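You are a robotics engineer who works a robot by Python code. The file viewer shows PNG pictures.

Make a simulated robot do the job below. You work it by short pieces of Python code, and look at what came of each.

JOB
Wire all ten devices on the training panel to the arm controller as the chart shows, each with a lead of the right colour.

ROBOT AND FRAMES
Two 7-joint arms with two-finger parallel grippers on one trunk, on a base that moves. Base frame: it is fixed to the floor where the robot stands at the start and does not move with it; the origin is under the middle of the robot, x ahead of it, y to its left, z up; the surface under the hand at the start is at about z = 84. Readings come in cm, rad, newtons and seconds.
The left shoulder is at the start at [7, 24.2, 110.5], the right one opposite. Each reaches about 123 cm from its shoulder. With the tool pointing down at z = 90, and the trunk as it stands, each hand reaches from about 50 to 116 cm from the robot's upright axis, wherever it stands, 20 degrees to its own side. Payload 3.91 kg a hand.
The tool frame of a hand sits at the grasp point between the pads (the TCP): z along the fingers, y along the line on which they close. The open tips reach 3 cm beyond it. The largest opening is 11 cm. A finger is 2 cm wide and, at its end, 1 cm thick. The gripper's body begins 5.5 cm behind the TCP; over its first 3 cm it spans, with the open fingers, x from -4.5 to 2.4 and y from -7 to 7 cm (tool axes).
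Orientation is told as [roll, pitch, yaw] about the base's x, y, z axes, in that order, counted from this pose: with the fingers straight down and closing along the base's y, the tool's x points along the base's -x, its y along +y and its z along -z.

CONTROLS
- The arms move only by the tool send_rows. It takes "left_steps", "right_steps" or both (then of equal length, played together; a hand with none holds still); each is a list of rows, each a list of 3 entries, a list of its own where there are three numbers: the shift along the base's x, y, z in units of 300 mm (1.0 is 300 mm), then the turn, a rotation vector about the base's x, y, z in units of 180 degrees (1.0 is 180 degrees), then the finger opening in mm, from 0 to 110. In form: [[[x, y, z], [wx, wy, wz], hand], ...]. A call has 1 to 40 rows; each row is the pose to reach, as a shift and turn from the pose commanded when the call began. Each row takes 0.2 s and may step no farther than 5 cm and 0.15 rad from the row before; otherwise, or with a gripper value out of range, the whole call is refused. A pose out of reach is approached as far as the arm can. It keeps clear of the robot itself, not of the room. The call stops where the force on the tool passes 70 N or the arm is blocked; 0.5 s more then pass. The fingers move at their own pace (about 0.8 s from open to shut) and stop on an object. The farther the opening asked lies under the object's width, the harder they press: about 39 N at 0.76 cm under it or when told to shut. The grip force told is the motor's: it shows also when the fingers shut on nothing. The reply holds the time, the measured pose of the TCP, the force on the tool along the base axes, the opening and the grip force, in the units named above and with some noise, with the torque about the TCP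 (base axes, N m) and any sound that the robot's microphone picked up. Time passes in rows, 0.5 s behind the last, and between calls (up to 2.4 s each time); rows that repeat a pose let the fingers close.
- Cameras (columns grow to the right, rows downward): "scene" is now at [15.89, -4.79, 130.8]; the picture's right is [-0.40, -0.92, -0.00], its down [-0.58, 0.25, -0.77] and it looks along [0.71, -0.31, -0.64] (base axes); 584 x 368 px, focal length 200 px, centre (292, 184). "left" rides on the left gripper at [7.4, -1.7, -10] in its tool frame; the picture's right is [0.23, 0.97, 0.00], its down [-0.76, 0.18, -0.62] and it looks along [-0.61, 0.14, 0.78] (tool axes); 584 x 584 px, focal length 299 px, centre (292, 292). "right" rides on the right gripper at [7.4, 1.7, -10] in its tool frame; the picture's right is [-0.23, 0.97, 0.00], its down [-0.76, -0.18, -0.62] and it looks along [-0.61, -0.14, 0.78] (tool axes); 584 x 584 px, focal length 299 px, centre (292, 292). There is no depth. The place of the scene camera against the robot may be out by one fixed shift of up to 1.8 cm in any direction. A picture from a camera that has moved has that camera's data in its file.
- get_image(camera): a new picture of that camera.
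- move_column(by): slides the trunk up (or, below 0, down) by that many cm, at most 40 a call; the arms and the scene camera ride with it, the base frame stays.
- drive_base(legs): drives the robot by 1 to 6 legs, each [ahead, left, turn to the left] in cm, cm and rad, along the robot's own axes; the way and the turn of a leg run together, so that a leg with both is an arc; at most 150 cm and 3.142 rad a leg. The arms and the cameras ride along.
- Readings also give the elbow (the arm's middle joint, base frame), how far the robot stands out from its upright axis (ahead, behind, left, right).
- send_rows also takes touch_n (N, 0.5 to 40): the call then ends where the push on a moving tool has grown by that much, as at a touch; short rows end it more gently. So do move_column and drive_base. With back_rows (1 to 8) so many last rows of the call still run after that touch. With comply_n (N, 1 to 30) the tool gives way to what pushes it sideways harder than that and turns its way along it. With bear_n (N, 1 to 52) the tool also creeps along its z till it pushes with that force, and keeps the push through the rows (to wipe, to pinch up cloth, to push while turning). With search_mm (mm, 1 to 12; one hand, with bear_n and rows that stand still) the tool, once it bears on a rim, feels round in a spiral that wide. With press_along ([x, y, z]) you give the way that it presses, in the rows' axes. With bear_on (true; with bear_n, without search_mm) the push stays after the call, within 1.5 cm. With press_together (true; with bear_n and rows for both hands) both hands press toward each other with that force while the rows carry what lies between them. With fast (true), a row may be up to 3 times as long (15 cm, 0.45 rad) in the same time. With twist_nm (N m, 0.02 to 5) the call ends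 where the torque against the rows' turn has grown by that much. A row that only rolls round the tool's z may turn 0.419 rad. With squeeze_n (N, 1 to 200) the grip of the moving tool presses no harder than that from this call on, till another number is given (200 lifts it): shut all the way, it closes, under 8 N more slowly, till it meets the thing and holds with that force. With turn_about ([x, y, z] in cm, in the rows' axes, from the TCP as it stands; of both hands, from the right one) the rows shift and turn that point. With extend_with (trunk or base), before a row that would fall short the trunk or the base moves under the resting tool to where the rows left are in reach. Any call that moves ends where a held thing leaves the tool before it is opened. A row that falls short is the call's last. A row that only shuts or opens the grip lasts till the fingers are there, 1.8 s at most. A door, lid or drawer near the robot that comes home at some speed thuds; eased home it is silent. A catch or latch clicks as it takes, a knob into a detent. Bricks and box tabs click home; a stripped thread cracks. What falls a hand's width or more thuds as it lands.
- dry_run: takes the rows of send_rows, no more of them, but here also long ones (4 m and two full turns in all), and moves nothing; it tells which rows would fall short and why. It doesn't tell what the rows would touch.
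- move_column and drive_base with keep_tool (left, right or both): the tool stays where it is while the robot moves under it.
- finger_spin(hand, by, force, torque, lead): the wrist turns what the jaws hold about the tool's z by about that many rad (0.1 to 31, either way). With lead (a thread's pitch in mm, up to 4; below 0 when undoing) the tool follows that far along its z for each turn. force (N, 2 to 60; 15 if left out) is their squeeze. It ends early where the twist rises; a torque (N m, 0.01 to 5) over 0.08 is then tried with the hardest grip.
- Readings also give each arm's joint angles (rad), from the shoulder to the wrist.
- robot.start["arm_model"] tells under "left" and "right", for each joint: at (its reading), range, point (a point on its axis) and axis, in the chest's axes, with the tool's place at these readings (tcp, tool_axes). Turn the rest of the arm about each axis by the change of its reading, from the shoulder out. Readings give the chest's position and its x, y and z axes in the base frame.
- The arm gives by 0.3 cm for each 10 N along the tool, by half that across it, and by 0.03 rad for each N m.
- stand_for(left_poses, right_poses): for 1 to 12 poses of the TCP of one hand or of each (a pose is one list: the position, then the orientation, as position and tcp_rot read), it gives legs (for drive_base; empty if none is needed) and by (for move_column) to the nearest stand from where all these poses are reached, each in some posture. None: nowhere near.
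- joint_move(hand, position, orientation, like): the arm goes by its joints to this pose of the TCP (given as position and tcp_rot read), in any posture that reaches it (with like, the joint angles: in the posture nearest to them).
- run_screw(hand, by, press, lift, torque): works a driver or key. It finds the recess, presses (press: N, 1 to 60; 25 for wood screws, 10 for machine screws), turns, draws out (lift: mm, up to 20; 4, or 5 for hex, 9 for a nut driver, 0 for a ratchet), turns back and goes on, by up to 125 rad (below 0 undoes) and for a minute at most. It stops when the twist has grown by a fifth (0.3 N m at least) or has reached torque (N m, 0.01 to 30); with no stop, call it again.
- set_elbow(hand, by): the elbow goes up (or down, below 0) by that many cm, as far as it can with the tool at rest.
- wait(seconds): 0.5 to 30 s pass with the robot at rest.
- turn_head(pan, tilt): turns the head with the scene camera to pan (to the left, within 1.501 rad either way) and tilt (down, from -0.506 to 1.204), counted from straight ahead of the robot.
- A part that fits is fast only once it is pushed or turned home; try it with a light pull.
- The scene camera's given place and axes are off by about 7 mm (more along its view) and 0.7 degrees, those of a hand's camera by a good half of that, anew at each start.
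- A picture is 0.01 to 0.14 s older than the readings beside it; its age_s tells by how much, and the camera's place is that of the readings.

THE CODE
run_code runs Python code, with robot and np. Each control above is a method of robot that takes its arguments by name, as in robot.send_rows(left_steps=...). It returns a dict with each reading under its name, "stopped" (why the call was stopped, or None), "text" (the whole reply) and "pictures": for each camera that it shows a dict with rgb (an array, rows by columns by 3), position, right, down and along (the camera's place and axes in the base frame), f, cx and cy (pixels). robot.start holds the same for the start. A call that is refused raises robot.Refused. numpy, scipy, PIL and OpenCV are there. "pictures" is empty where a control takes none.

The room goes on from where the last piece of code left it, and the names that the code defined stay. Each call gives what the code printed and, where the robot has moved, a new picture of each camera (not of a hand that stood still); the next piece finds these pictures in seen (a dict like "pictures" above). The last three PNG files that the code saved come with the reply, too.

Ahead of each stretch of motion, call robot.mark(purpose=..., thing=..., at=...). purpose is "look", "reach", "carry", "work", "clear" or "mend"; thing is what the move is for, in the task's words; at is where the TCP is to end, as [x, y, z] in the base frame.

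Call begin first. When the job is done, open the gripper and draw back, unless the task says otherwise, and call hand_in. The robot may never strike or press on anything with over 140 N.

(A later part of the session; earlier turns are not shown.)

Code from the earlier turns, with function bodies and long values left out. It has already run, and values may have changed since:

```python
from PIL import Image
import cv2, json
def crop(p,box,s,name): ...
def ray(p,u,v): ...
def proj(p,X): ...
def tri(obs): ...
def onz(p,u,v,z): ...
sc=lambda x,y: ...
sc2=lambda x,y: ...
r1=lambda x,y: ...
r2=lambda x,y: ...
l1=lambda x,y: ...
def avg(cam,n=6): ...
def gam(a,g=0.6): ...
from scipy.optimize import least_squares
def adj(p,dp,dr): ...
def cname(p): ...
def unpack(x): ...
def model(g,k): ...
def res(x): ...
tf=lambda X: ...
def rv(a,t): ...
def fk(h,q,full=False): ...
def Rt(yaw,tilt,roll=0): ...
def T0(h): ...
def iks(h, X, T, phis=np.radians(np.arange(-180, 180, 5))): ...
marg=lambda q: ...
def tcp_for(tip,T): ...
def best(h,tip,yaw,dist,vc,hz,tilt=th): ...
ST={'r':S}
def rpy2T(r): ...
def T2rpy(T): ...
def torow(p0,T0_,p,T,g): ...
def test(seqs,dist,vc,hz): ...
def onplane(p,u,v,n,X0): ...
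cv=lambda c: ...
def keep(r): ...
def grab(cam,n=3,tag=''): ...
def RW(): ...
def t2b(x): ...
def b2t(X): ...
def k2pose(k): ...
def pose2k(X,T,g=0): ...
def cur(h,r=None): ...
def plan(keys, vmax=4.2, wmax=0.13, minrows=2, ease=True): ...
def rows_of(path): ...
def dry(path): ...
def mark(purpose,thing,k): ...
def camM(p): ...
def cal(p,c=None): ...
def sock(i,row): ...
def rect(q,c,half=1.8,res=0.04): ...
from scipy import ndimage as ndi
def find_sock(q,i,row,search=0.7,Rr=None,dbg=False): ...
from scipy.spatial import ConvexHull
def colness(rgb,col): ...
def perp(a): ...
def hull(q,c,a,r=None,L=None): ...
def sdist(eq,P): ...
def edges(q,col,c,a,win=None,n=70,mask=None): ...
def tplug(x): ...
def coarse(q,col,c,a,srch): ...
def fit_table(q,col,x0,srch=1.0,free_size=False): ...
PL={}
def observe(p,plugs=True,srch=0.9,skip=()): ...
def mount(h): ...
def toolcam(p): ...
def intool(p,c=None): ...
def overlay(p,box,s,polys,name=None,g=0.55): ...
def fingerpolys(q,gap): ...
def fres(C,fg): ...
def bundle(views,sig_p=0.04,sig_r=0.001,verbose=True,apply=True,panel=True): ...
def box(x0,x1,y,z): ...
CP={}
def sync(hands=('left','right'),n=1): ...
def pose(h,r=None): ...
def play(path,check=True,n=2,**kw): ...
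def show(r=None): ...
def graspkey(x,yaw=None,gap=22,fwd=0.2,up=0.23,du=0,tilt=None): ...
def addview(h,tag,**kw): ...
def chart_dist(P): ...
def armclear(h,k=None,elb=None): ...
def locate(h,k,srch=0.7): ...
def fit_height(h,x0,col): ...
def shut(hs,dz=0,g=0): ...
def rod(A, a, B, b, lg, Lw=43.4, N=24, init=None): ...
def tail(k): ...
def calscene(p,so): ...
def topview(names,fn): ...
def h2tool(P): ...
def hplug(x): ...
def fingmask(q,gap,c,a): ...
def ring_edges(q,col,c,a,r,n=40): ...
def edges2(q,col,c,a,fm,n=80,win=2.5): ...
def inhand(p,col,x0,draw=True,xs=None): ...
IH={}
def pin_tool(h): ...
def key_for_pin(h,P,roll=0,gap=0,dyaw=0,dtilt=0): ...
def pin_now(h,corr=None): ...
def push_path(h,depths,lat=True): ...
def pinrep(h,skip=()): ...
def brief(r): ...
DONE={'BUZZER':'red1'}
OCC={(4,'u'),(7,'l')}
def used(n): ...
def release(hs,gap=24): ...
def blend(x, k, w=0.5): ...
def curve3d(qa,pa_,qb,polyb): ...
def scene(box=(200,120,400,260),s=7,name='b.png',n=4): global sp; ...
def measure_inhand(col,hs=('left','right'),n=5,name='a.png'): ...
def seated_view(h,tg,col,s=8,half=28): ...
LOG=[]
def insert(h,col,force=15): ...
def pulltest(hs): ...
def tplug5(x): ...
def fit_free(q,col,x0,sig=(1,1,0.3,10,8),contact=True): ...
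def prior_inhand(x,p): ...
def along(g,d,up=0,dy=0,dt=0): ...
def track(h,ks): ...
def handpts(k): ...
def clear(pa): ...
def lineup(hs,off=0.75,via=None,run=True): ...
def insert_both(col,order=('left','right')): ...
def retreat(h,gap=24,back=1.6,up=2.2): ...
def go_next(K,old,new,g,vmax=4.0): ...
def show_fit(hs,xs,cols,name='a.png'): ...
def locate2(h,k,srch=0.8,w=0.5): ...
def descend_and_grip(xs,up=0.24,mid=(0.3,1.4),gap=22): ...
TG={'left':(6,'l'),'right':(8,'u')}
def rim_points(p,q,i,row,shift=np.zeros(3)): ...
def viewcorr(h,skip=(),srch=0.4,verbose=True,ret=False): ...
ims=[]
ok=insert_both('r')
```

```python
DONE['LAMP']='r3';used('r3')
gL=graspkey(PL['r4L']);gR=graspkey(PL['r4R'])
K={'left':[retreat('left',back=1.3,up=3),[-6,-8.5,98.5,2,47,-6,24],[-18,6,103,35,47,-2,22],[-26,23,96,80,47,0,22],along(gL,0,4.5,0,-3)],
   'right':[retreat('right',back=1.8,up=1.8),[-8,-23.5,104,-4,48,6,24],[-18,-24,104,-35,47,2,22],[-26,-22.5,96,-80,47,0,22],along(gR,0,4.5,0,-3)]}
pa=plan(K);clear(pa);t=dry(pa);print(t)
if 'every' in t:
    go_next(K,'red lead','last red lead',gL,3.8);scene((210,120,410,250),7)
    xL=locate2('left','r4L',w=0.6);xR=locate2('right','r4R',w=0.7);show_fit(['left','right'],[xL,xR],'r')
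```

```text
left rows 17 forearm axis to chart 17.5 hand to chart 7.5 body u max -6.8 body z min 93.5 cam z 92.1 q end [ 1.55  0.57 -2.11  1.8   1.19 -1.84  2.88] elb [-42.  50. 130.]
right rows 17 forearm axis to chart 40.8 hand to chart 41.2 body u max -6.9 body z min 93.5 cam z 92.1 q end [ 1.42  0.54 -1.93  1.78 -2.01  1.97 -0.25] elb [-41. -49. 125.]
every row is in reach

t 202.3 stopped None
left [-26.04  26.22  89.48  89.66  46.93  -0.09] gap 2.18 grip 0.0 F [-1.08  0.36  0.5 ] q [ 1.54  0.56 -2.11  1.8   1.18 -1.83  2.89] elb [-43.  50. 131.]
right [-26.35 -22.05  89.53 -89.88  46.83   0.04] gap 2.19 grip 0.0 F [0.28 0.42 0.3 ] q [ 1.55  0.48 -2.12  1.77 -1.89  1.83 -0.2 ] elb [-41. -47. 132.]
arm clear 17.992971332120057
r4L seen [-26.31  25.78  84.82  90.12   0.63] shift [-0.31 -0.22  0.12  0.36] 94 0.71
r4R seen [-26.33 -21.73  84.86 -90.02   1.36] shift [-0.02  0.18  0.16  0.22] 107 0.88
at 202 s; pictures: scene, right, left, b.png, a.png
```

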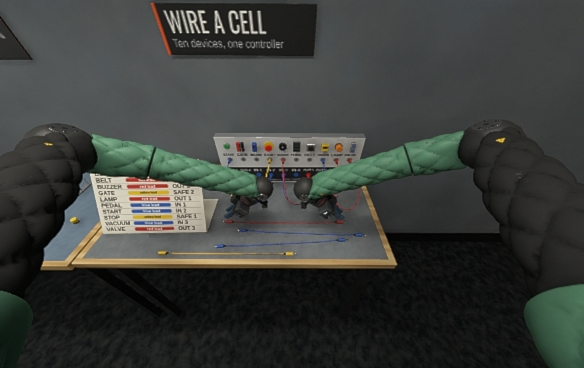

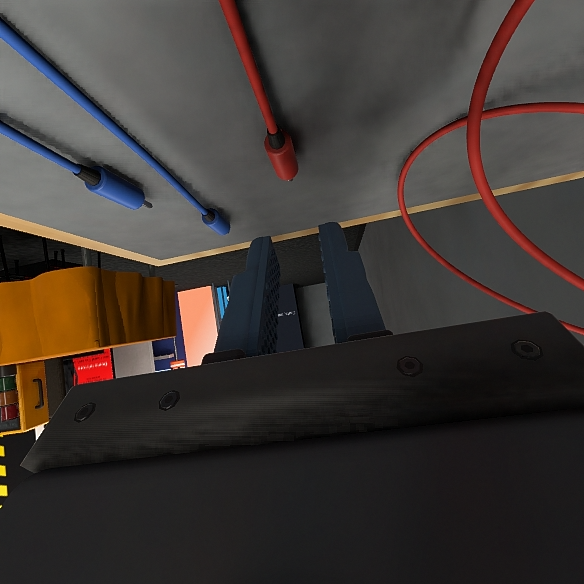

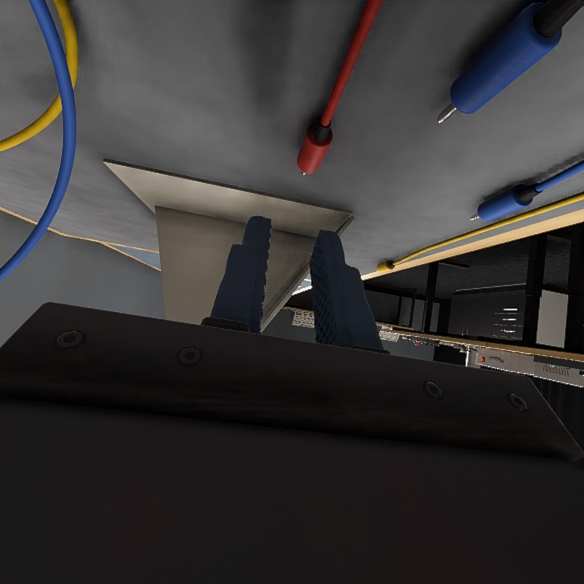

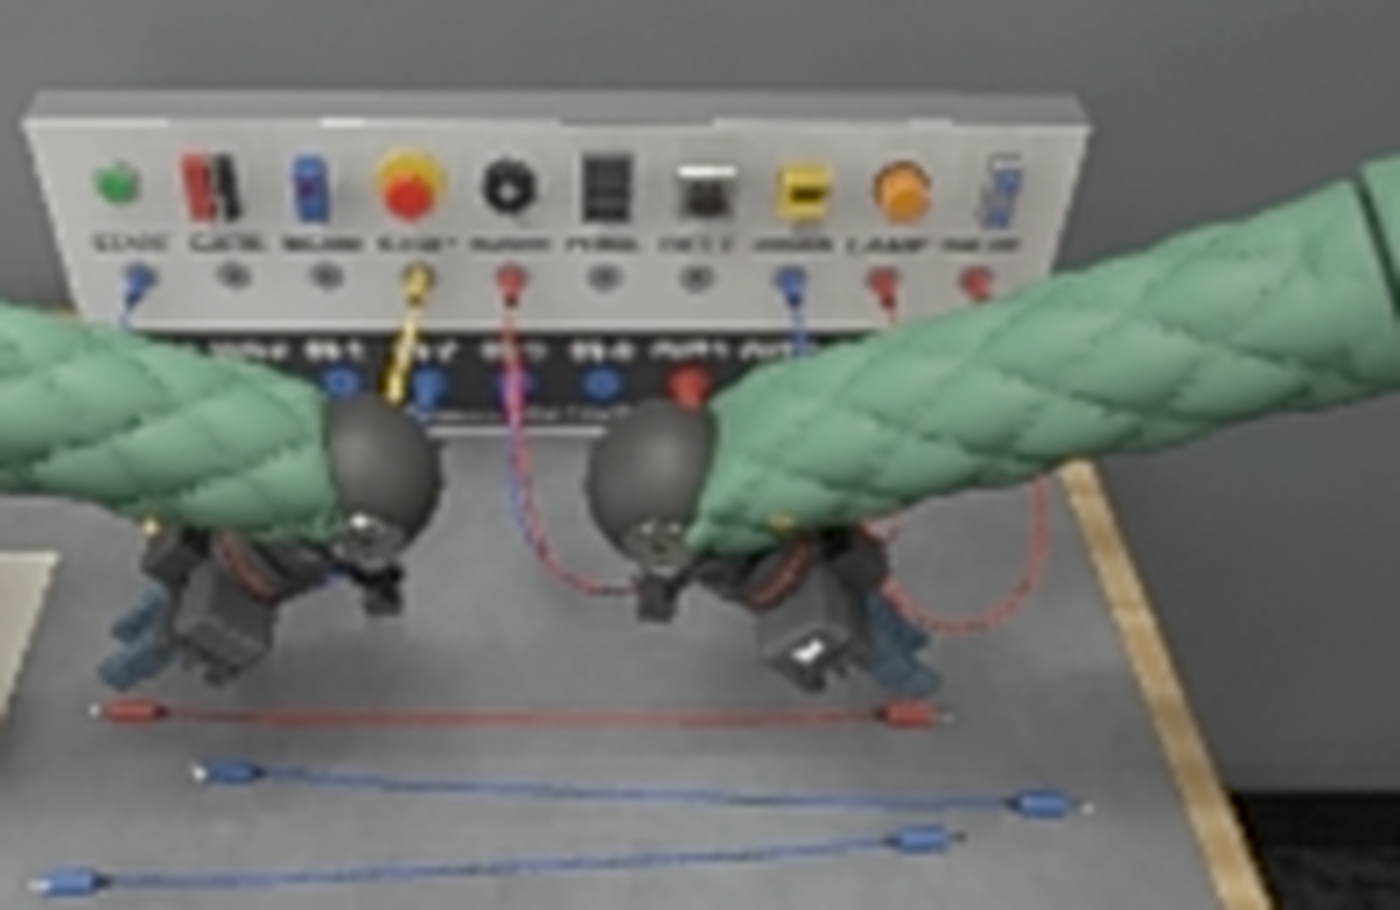

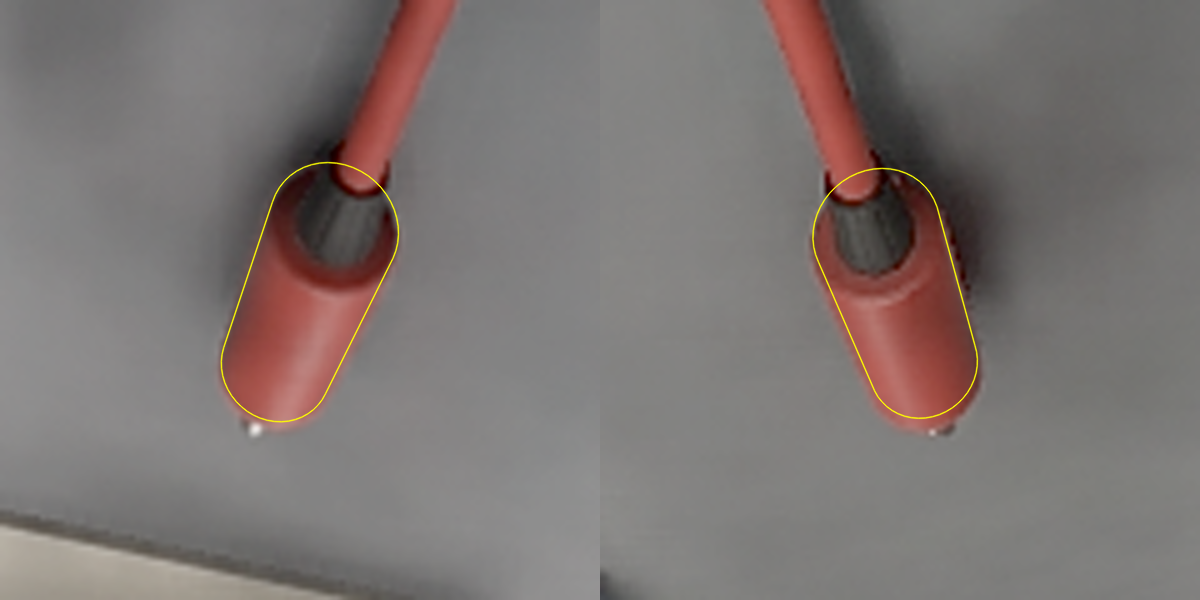

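```python
ok=descend_and_grip({'left':xL,'right':xR});print(ok)
if ok:
    TG={'left':(6,'u'),'right':(9,'l')};ROLL={'left':0,'right':8}
    cL,cR=cur('left'),cur('right')
    K={'left':[cL+[0,-0.2,2.5,0,0,0,0],[-25,18,97,60,49,0,0],[-17,-3,103,20,49,0,0],[-7.5,-9.8,100,0,49,0,0]],
       'right':[cR+[0,0.2,2.5,0,0,0,0],[-26,-24,97,-60,49,0,0],[-20,-34,100,-20,49,4,0],[-11,-36.5,96,0,49,8,0]]}
    pa=plan(K);clear(pa)
    K2={'left':K['left']+[[-4,-9.6,99.3,0,49,0,0],[-1.1,-9.6,99.2,0,49,0,0]],'right':K['right']+[[-6.5,-34,90.3,0,49,8,0],[-1.1,-28.75,89.7,0,49,8,0]]};t=dry(plan(K2));print(t)
    if 'every' in t:
        mark('carry','red lead, BELT to OUT 4',[-3,cv(9),89.7,0,50,0])
        play(pa,n=1);print(brief(ST['r']));show();scene((210,120,410,250),7)
        measure_inhand('r')
```

```text
tip-target {'left': array([-0.  , -0.09,  0.04]), 'right': array([-0.09, -0.17,  0.02])}
{'left': (1.15, array([0.94, 0.33, 0.  ]), array([-0.24,  0.  , -0.27,  0.  , -0.18])), 'right': (1.13, array([0.28, 0.1 , 1.3 ]), array([-0.2 ,  0.  , -0.27,  0.  , -0.02]))}
True
left rows 15 forearm axis to chart 17.1 hand to chart 7.8 body u max -12.3 body z min 90.8 cam z 89.0 q end [ 1.72  0.2  -2.14  1.66  0.7  -1.1   1.89] elb [-36.  32. 140.]
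right rows 15 forearm axis to chart 39.6 hand to chart 40.8 body u max -15.8 body z min 90.8 cam z 89.1 q end [ 1.88  0.92 -2.47  1.88 -2.85  0.58 -1.18] elb [-55. -66. 142.]
every row is in reach

t 209.5 stopped None
left [-7.31 -9.75 99.82 -0.06 48.87  0.16] gap 1.15 grip 39.3 F [ 0.42 -0.28  0.1 ] q [ 1.73  0.21 -2.14  1.67  0.69 -1.09  1.9 ] elb [-37.  32. 140.]
right [-10.86 -36.22  95.79  -0.28  48.86   7.95] gap 1.13 grip 39.1 F [ 0.44  0.26 -0.7 ] q [ 1.62  1.04 -2.1   1.89 -2.73  0.67 -1.5 ] elb [-60. -70. 134.]
left inhand [-0.22 -0.04 -0.24 -0.44  1.64] prior [-0.24  0.   -0.27  0.   -0.18] bias -0.42 rs 0.37 n 34 29 rms 0.48 pin tip [ 2.38 -0.06 -0.16]
right inhand [-0.21 -0.   -0.27  0.02  0.85] prior [-0.2   0.   -0.27  0.   -0.02] bias 0.54 rs 0.38 n 37 30 rms 0.60 pin tip [ 2.39 -0.   -0.23]
at 210 s; pictures: scene, right, left, b.png, a.png
```

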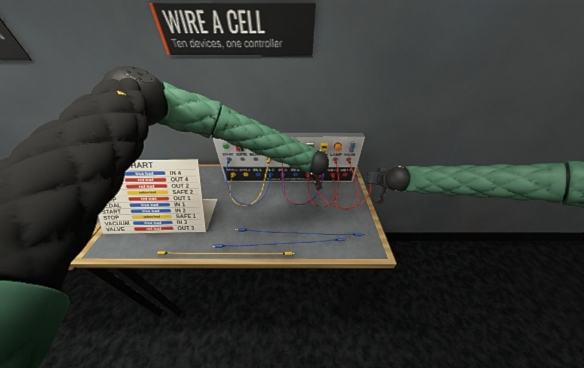

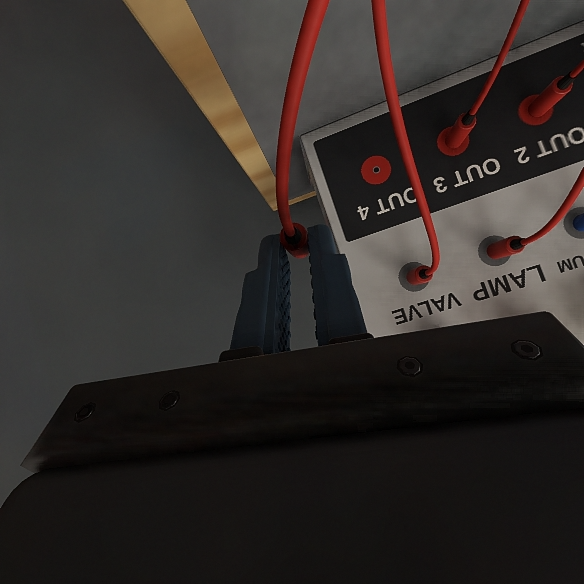

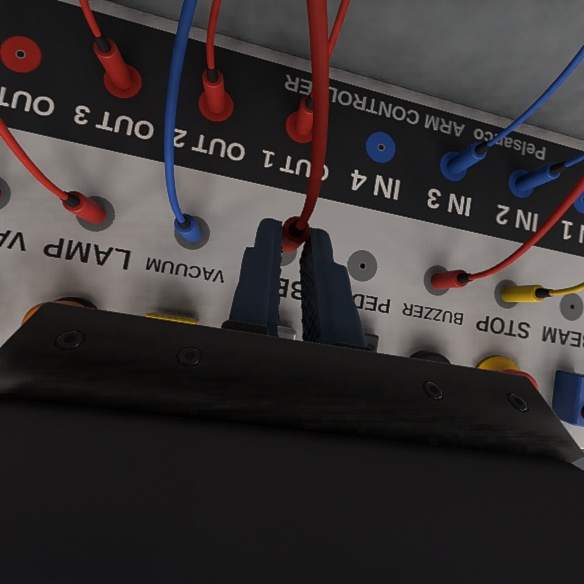

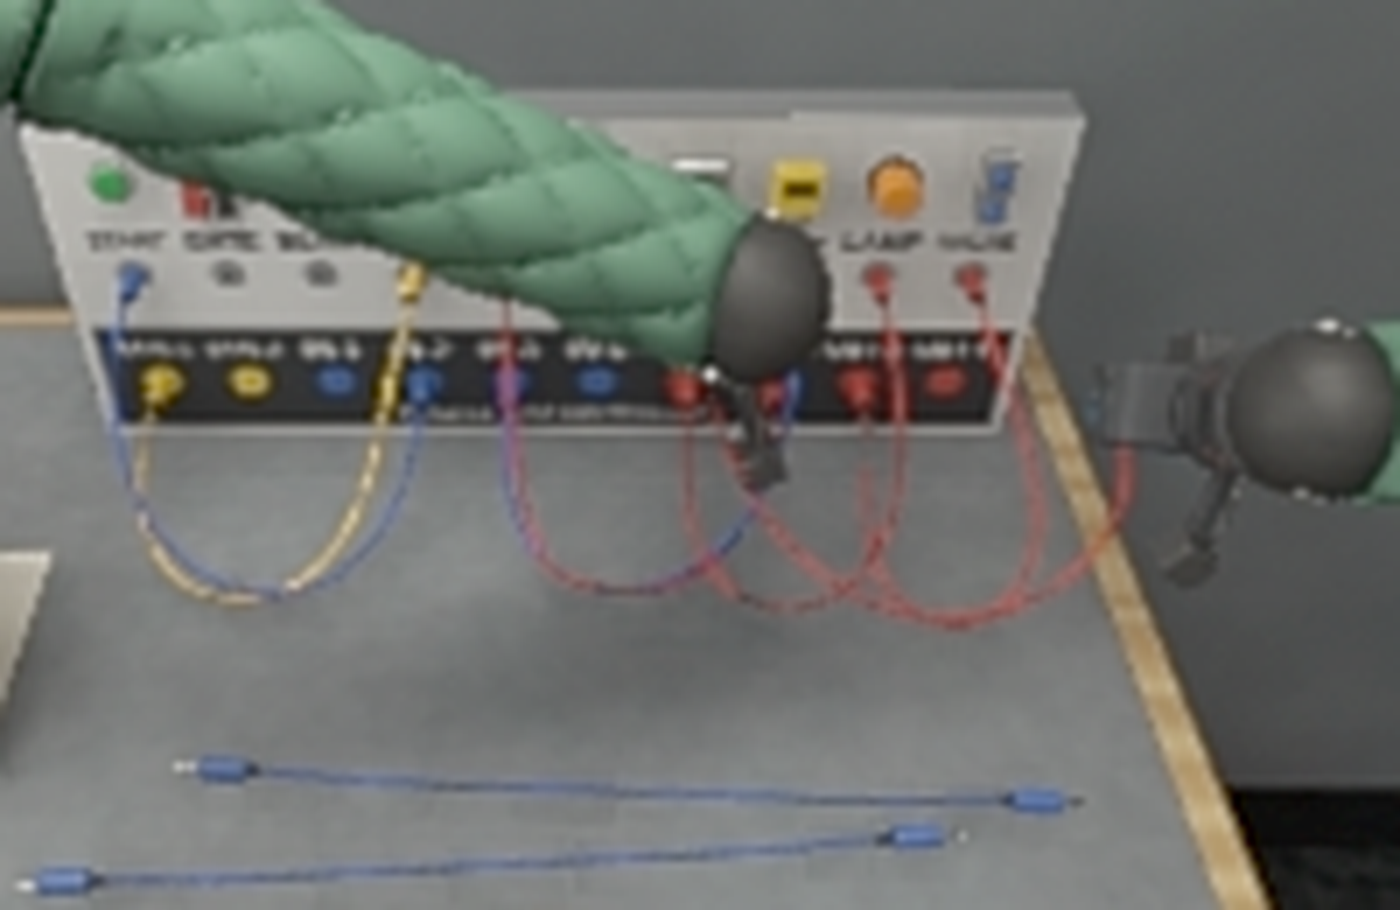

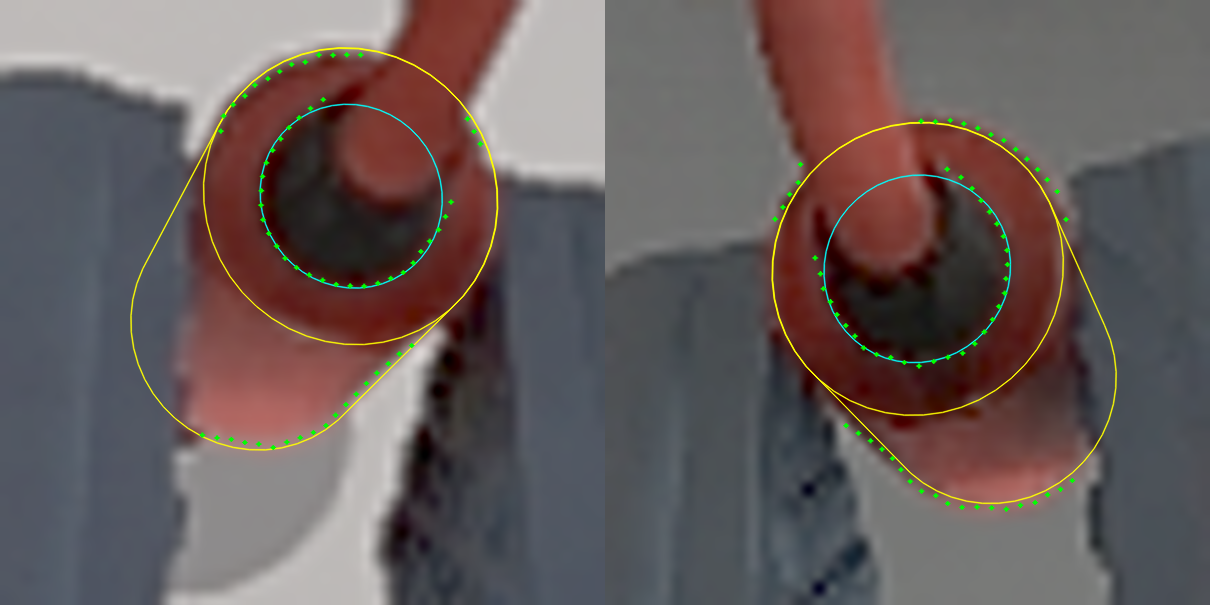

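```python
print(cur('left'),cur('right'))
print(TG,ROLL,DONE)
show()
```

```text
[-7.31 -9.75 99.82 -0.06 48.87  0.16  0.  ] [-10.86 -36.22  95.79  -0.28  48.86   7.95   0.  ]
{'left': (6, 'u'), 'right': (9, 'l')} {'left': 0, 'right': 8} {'VACUUM': 'blue2', 'BUZZER': 'red1', 'STOP': 'y1', 'START': 'blue1', 'VALVE': 'r2', 'LAMP': 'r3'}
t 209.5 stopped None
left [-7.31 -9.75 99.82 -0.06 48.87  0.16] gap 1.15 grip 39.3 F [ 0.42 -0.28  0.1 ] q [ 1.73  0.21 -2.14  1.67  0.69 -1.09  1.9 ] elb [-37.  32. 140.]
right [-10.86 -36.22  95.79  -0.28  48.86   7.95] gap 1.13 grip 39.1 F [ 0.44  0.26 -0.7 ] q [ 1.62  1.04 -2.1   1.89 -2.73  0.67 -1.5 ] elb [-60. -70. 134.]
at 210 s; pictures: none, as the robot has not moved
```

```python
print(PL)
scene((210,120,410,250),7)
```

```text
{'r4L': array([-26.  ,  26.  ,  84.7 ,  89.76]), 'r4R': array([-26.31, -21.91,  84.7 , -90.24]), 'b3L': array([-30.61,  19.44,  84.7 ,  87.23]), 'b3R': array([-32.73, -28.58,  84.7 , -92.77]), 'b4L': array([-37.8 ,  26.8 ,  84.7 ,  93.37]), 'b4R': array([-35.11, -21.06,  84.7 , -86.63]), 'y2L': array([-40.6 ,  47.7 ,  84.7 ,  89.52]), 'y2R': array([-41.  ,   0.  ,  84.7 , -90.48])}
at 210 s; pictures: b.png
```

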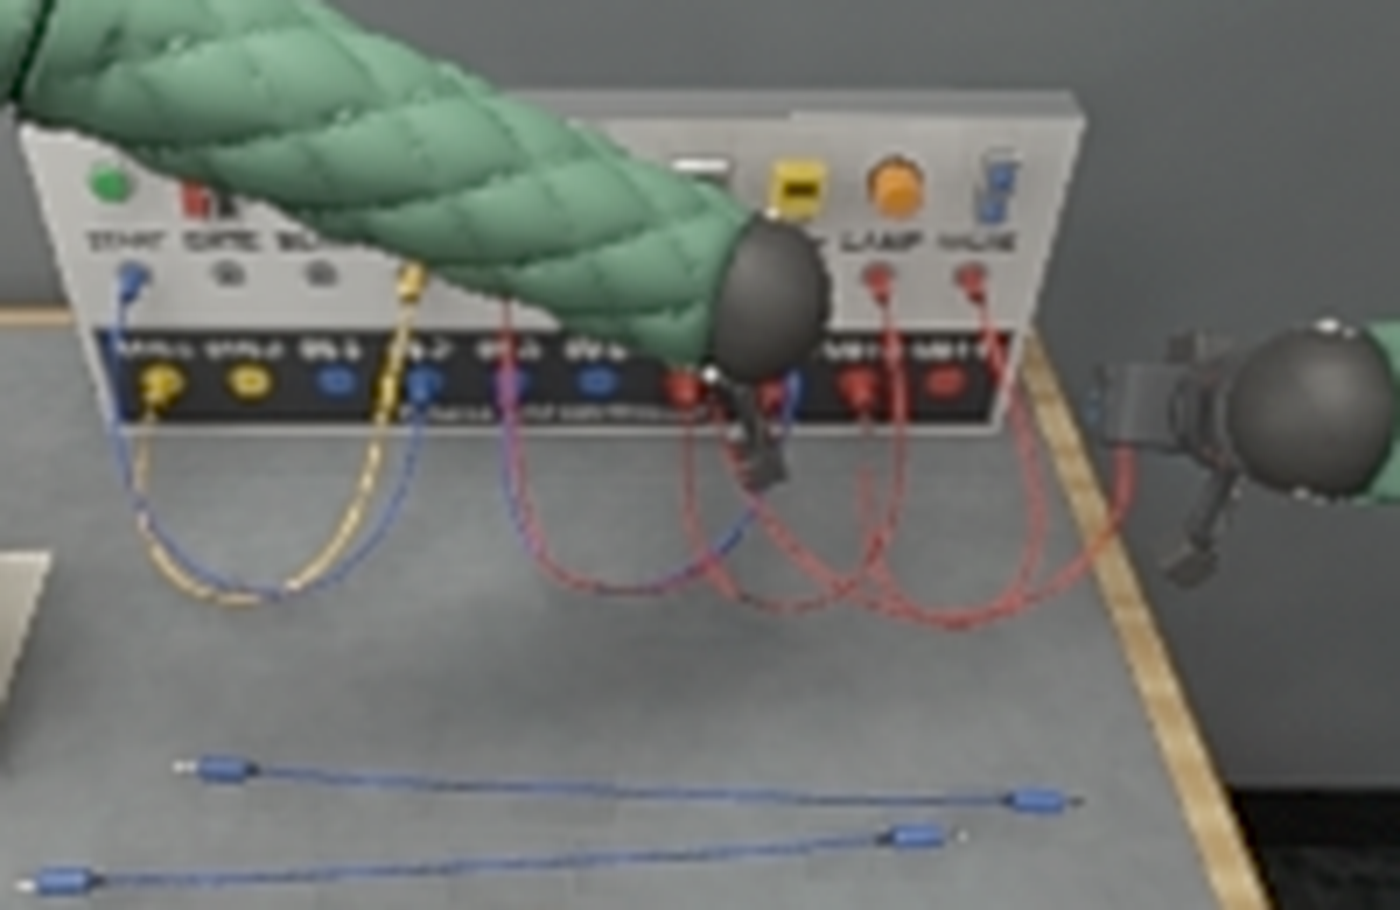

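```python
sync(n=3)
Image.fromarray(np.hstack([gam(CP['left']['rgb'],0.8),gam(CP['right']['rgb'],0.8)]).astype(np.uint8)).save('a.png')
kR=key_for_pin('right',sock(9,'l')+[-0.75,0,0],roll=8);kL=key_for_pin('left',sock(6,'u')+[-0.75,0,0])
print(kL,kR,IH)
cL=cur('left')
K={'right':[[-7,-35,90.8,0,49,8,0],[-5,-30.2,89.9,0,49,8,0],kR],'left':[cL+(kL-cL)*0.3,cL+(kL-cL)*0.7,kL]}
pa=plan(K,vmax=2.2);print(dry(pa));clear(pa);print(pa['right'])
```

```text
[-3.02 -9.54 99.17  0.44 48.85  0.    0.  ] [ -3.04 -28.78  89.74  -0.02  49.4    8.     0.  ] {'left': array([-0.22, -0.04, -0.24, -0.44,  1.64]), 'right': array([-0.21, -0.  , -0.27,  0.02,  0.85])}
every row is in reach
right rows 9 forearm axis to chart 65.2 hand to chart 58.1 body u max -7.9 body z min 92.6 cam z 91.3 q end [ 1.51  0.82 -2.05  1.67 -2.75  0.65 -1.42] elb [-50. -62. 129.]
left rows 9 forearm axis to chart 29.1 hand to chart 38.4 body u max -7.8 body z min 103.0 cam z 101.3 q end [ 1.71  0.19 -2.14  1.56  0.73 -1.03  1.84] elb [-35.  31. 138.]
[[-10.29 -36.19  94.93  -0.23  48.88   7.96   0.  ]
 [ -9.24 -36.02  93.38  -0.13  48.93   7.97   0.  ]
 [ -8.14 -35.64  91.9   -0.04  48.98   7.99   0.  ]
 [ -6.89 -34.91  90.74   0.    49.     8.     0.  ]
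 [ -6.15 -33.25  90.29   0.    49.     8.     0.  ]
 [ -5.61 -31.46  90.05   0.    49.     8.     0.  ]
 [ -4.69 -29.86  89.86  -0.    49.02   8.     0.  ]
 [ -3.64 -29.07  89.76  -0.01  49.25   8.     0.  ]
 [ -3.04 -28.78  89.74  -0.02  49.4    8.     0.  ]]
at 210 s; pictures: scene, a.png
```

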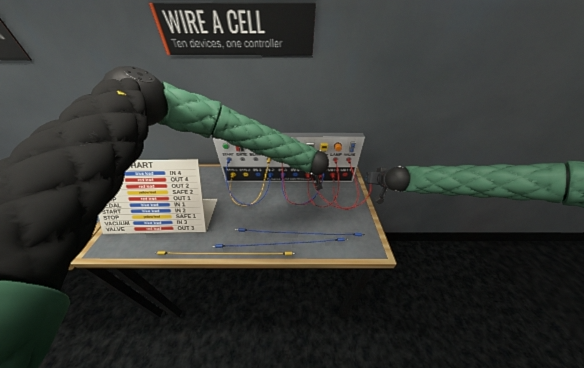

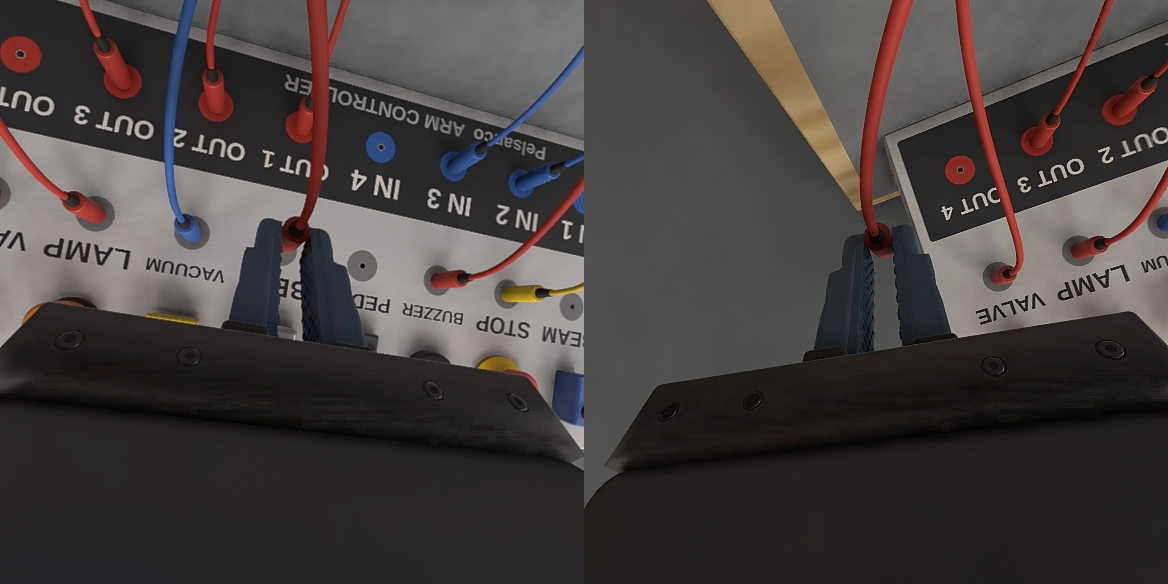

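```python
mark('carry','red lead, plugs to BELT and OUT4',kR)
r=play(pa,n=3,touch_n=4);print(brief(r));show()
for h in('left','right'): pinrep(h,OCC)
Image.fromarray(np.hstack([gam(CP['left']['rgb'],0.8),gam(CP['right']['rgb'],0.8)]).astype(np.uint8)).save('a.png')
scene((260,120,410,230),8)
```

```text
t 215.9 stopped None
left [-3.11 -9.5  99.3   0.47 48.72  0.22] gap 1.15 grip 39.1 F [-0.21 -0.6  -0.1 ] q [ 1.71  0.19 -2.14  1.56  0.72 -1.03  1.85] elb [-37.  31. 140.]
right [ -3.04 -28.91  89.66   0.26  49.22   8.  ] gap 1.13 grip 38.8 F [ 0.2  -0.88  0.2 ] q [ 1.49  0.83 -2.03  1.67 -2.77  0.66 -1.43] elb [-52. -62. 129.]
left (6, 'u') pin-socket [-0.73 -0.01  0.09] axis [1.   0.   0.01] F [-0.21 -0.6  -0.1 ] gap 1.15 corr [ 0.11 -0.05 -0.03]
right (9, 'l') pin-socket [-0.88 -0.02 -0.07] axis [1. 0. 0.] F [ 0.2  -0.88  0.2 ] gap 1.13 corr [-0.13  0.09  0.01]
at 216 s; pictures: scene, right, left, a.png, b.png
```

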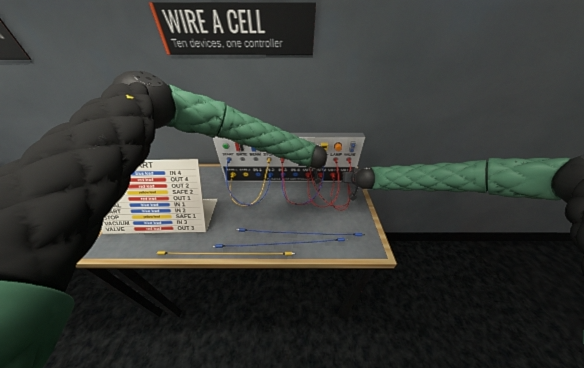

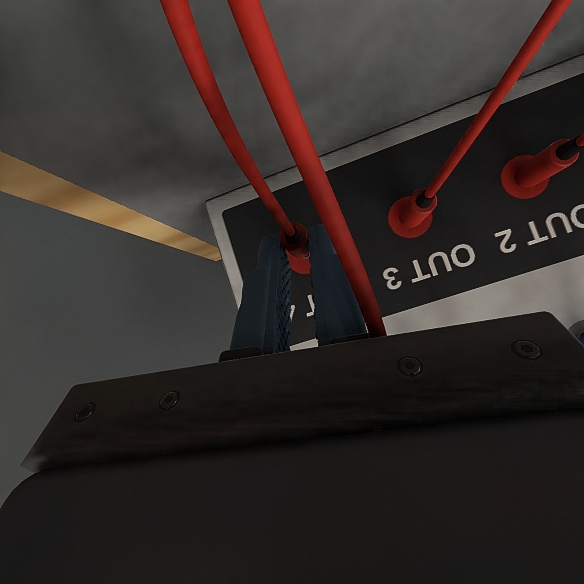

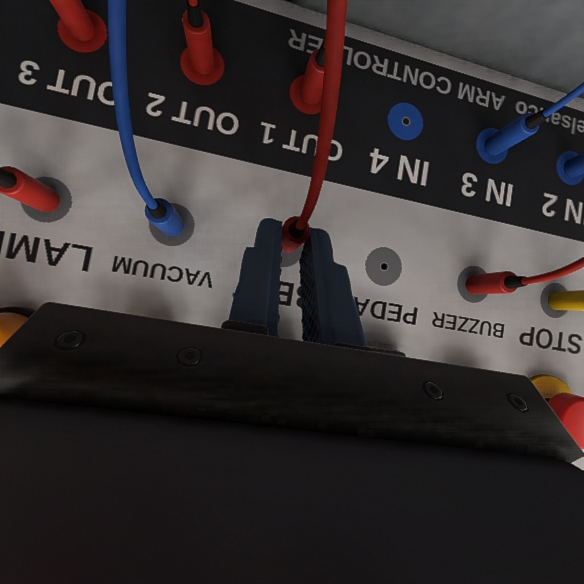

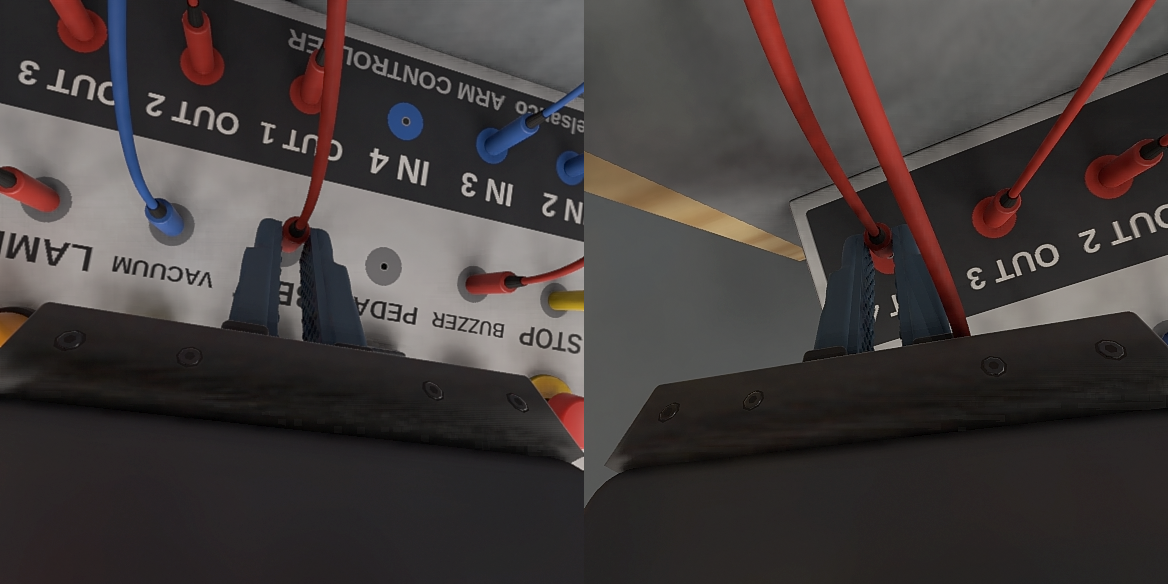

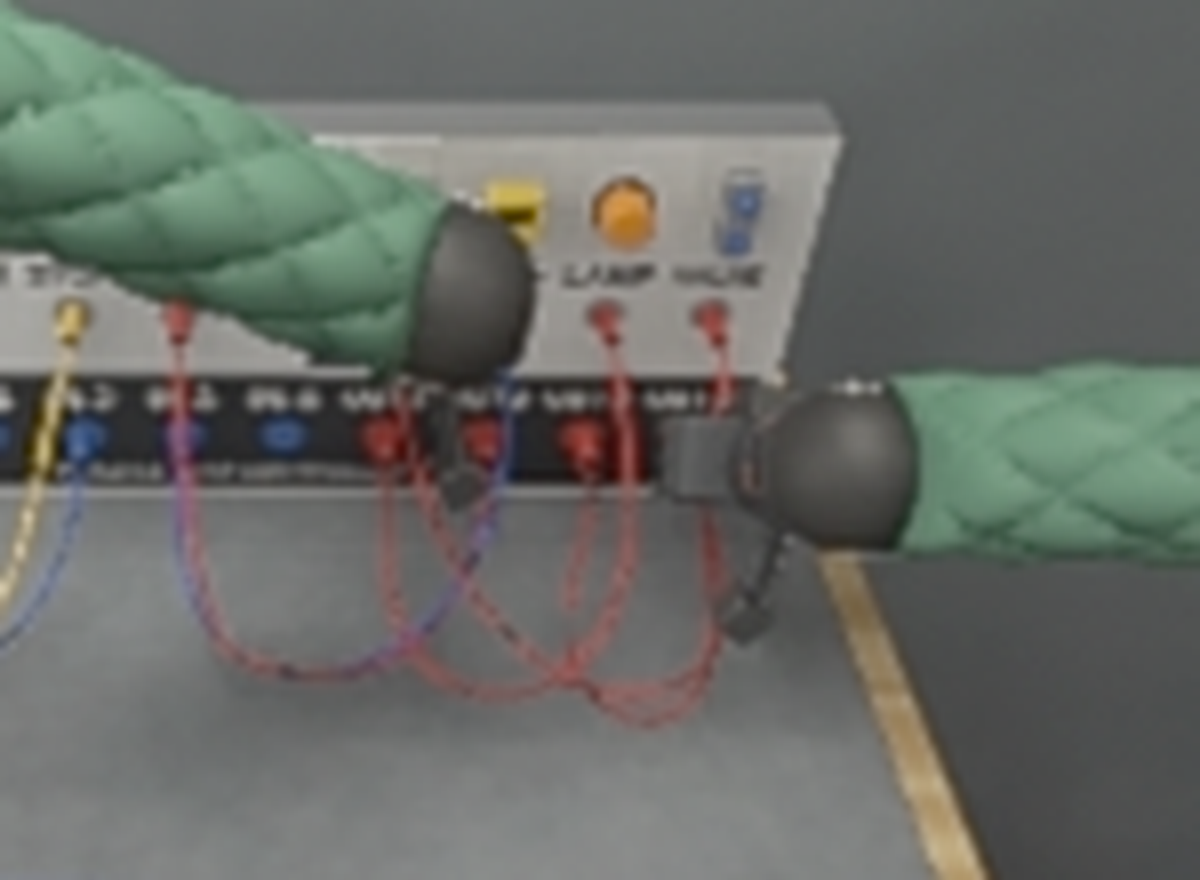

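```python
ok=insert_both('r',('right','left'));print(ok);show()
scene((260,120,410,230),8)
```

```text
right (9, 'l') pin-socket [-0.88 -0.02 -0.07] axis [1. 0. 0.] F [ 0.2  -0.88  0.2 ] gap 1.13 corr [-0.13  0.09  0.01]
heard: snap | stopped in row 9 (right hand): the force on the tool changed by as much as was asked; the comman
right (9, 'l') pin-socket [1.1  0.04 0.06] axis [1. 0. 0.] F [-1.85 -1.07 -1.  ] gap 1.13 corr [-0.01  0.04 -0.01]
left (6, 'u') pin-socket [-0.67  0.01  0.02] axis [1.   0.   0.01] F [-0.29  0.53 -0.9 ] gap 1.15 corr [ 0.14 -0.06 -0.05]
heard: snap | stopped in row 9 (left hand): the force on the tool changed by as much as was asked; the command
left (6, 'u') pin-socket [ 0.86 -0.03  0.12] axis [1.   0.   0.01] F [-1.96  0.16  2.1 ] gap 1.15 corr [-0.03  0.02  0.08]
pull: stopped in row 2 (left hand): the force on the tool changed by as much as was asked; the commanded pose now li
   right moved 0.00 F [-1.35 -0.69 -1.5 ]
   left moved -0.08 F [ 1.46 -0.54  2.3 ]
right (9, 'l') pin-socket [1.1  0.04 0.06] axis [ 1.    0.01 -0.  ] F [-1.35 -0.69 -1.5 ] gap 1.13 corr [0.08 0.02 0.12]
left (6, 'u') pin-socket [ 0.86 -0.03  0.12] axis [ 1.   -0.    0.01] F [ 1.46 -0.54  2.3 ] gap 1.15 corr [ 0.05  0.1  -0.02]
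True
t 221.7 stopped stopped in row 2 (left hand): the force on the tool changed by as much as was asked; the commanded pose now lies on the row's line, as far along as the tool got
left [-1.46 -9.67 99.3   0.43 49.03  0.2 ] gap 1.15 grip 39.3 F [ 1.46 -0.54  2.3 ] q [ 1.7   0.19 -2.13  1.52  0.72 -1.02  1.82] elb [-37.  31. 139.]
right [ -1.27 -28.79  89.69   0.51  49.14   8.25] gap 1.13 grip 39.2 F [-1.35 -0.69 -1.5 ] q [ 1.49  0.8  -2.03  1.62 -2.73  0.62 -1.46] elb [-51. -61. 129.]
EXTRA {'stopped in row 2 (left hand)': "the force on the tool changed by as much as was asked; the commanded pose now lies on the row's line, as far along as the tool got"}
at 222 s; pictures: scene, right, left, b.png
```

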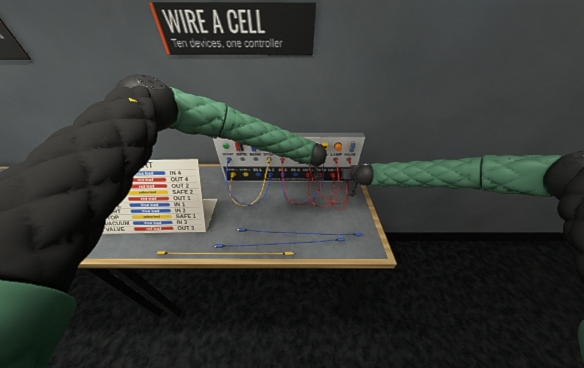

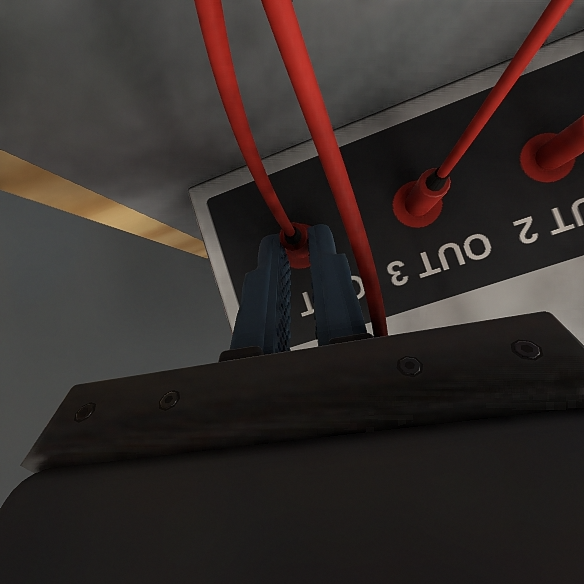

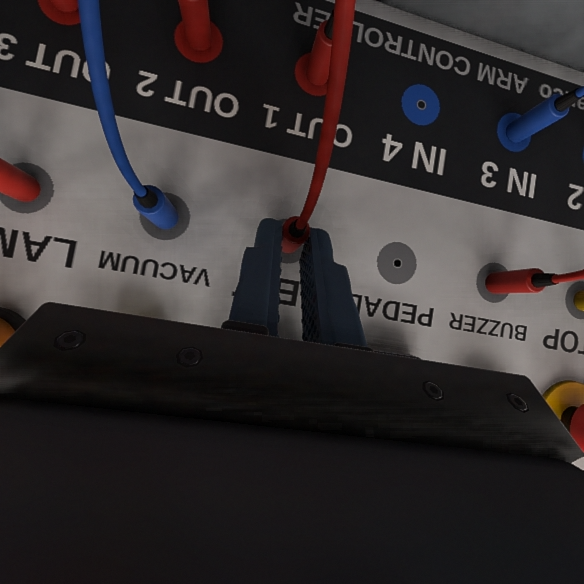

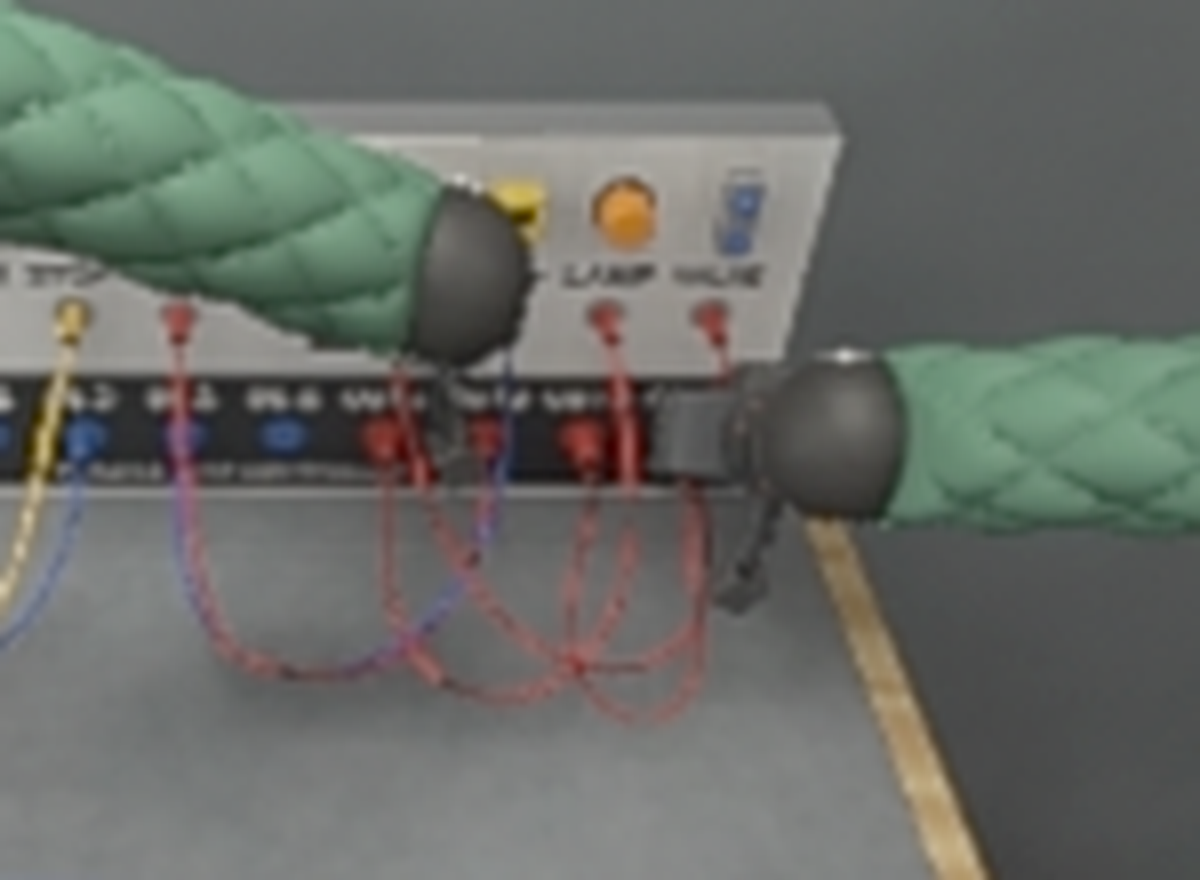

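```python
print(LOG)
sync(n=5)
x,im=inhand(CP['left'],'r',IH['left']);print(x,IH['left'])
Image.fromarray(im).save('a.png')
crop(gam(CP['left']['rgb'],0.6),(240,190,360,310),7,'b.png')
```

```text
[('IN 3', True, array([1.24, 0.02, 0.04])), ('VACUUM', True, array([1.19, 0.01, 0.07])), ('BUZZER', True, array([1.32, 0.01, 0.03])), ('SAFE 1', True, array([ 1.11, -0.05,  0.05])), ('STOP', True, array([1.33, 0.03, 0.02])), ('IN 2', True, array([1.05, 0.04, 0.07])), ('START', True, array([ 1.04, -0.  ,  0.03])), ('OUT 3', True, array([ 1.05, -0.01,  0.02])), ('VALVE', True, array([1.15, 0.06, 0.03])), ('OUT 1', True, array([1.07, 0.05, 0.04])), ('LAMP', True, array([1.2 , 0.06, 0.08])), ('OUT 4', True, array([1.1 , 0.04, 0.06])), ('BELT', True, array([ 0.86, -0.03,  0.12]))]
left inhand [-0.22 -0.04 -0.23 -0.21  1.98] prior [-0.22 -0.04 -0.24 -0.44  1.64] bias 0.00 rs 0.37 n 36 29 rms 0.60 pin tip [ 2.38 -0.05 -0.14]
[-0.22 -0.04 -0.23 -0.21  1.98] [-0.22 -0.04 -0.24 -0.44  1.64]
at 222 s; pictures: a.png, b.png
```

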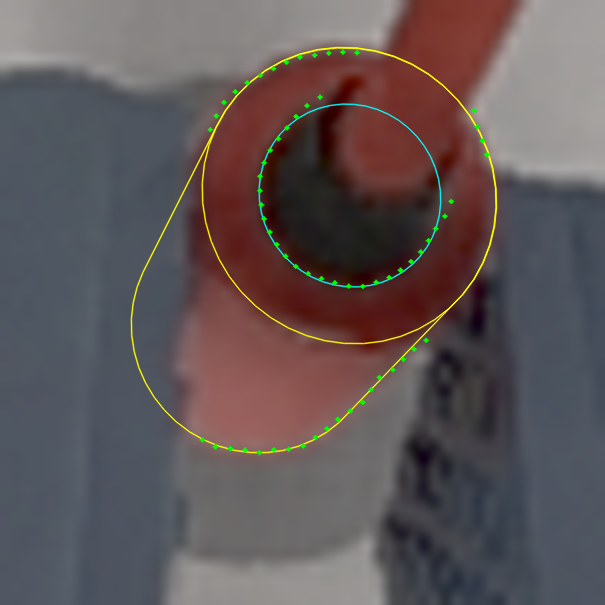

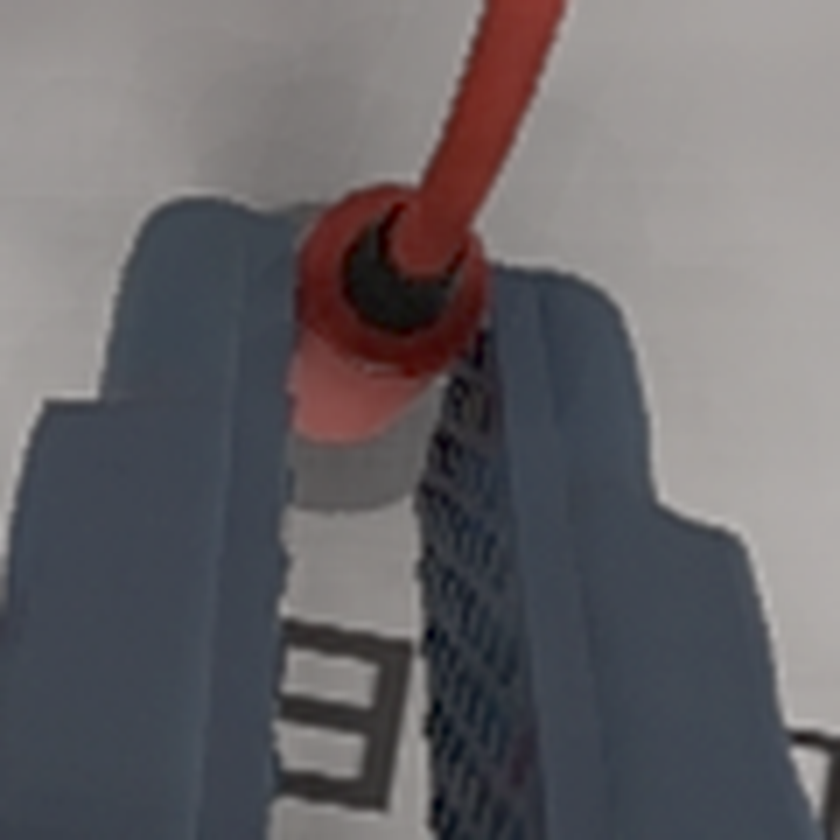

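```python
DONE['BELT']='r4';used('r4')
gL=graspkey(PL['b3L']);gR=graspkey(PL['b3R'])
hL=along(gL,0,4.5,0,-3);hR=along(gR,0,4.5,0,-3)
K={'left':[retreat('left'),[-8,-7.5,103.5,8,48,0,24],[-17,2,103.5,38,47,0,24],[-27.5,15.5,96,78,47,0,22],hL],
   'right':[retreat('right',back=2.6,up=2.0),[-9,-32,96.5,-3,48,6,24],[-17,-33,100.5,-30,47,3,24],[-29,-30,96,-80,47,0,22],hR]}
pa=plan(K,vmax=4.0);print(dry(pa));clear(pa);print(hL,hR)
```

```text
every row is in reach
left rows 18 forearm axis to chart 21.6 hand to chart 14.2 body u max -7.2 body z min 93.5 cam z 92.1 q end [ 1.53  0.49 -2.1   1.88  1.22 -1.88  2.99] elb [-40.  46. 129.]
right rows 18 forearm axis to chart 48.2 hand to chart 48.1 body u max -7.7 body z min 93.5 cam z 92.1 q end [ 1.33  0.71 -1.85  1.94 -2.09  2.05 -0.22] elb [-47. -57. 122.]
[-30.6   19.64  89.43  87.23  47.     0.    22.  ] [-32.74 -28.78  89.43 -92.77  47.     0.    22.  ]
at 222 s; pictures: scene
```

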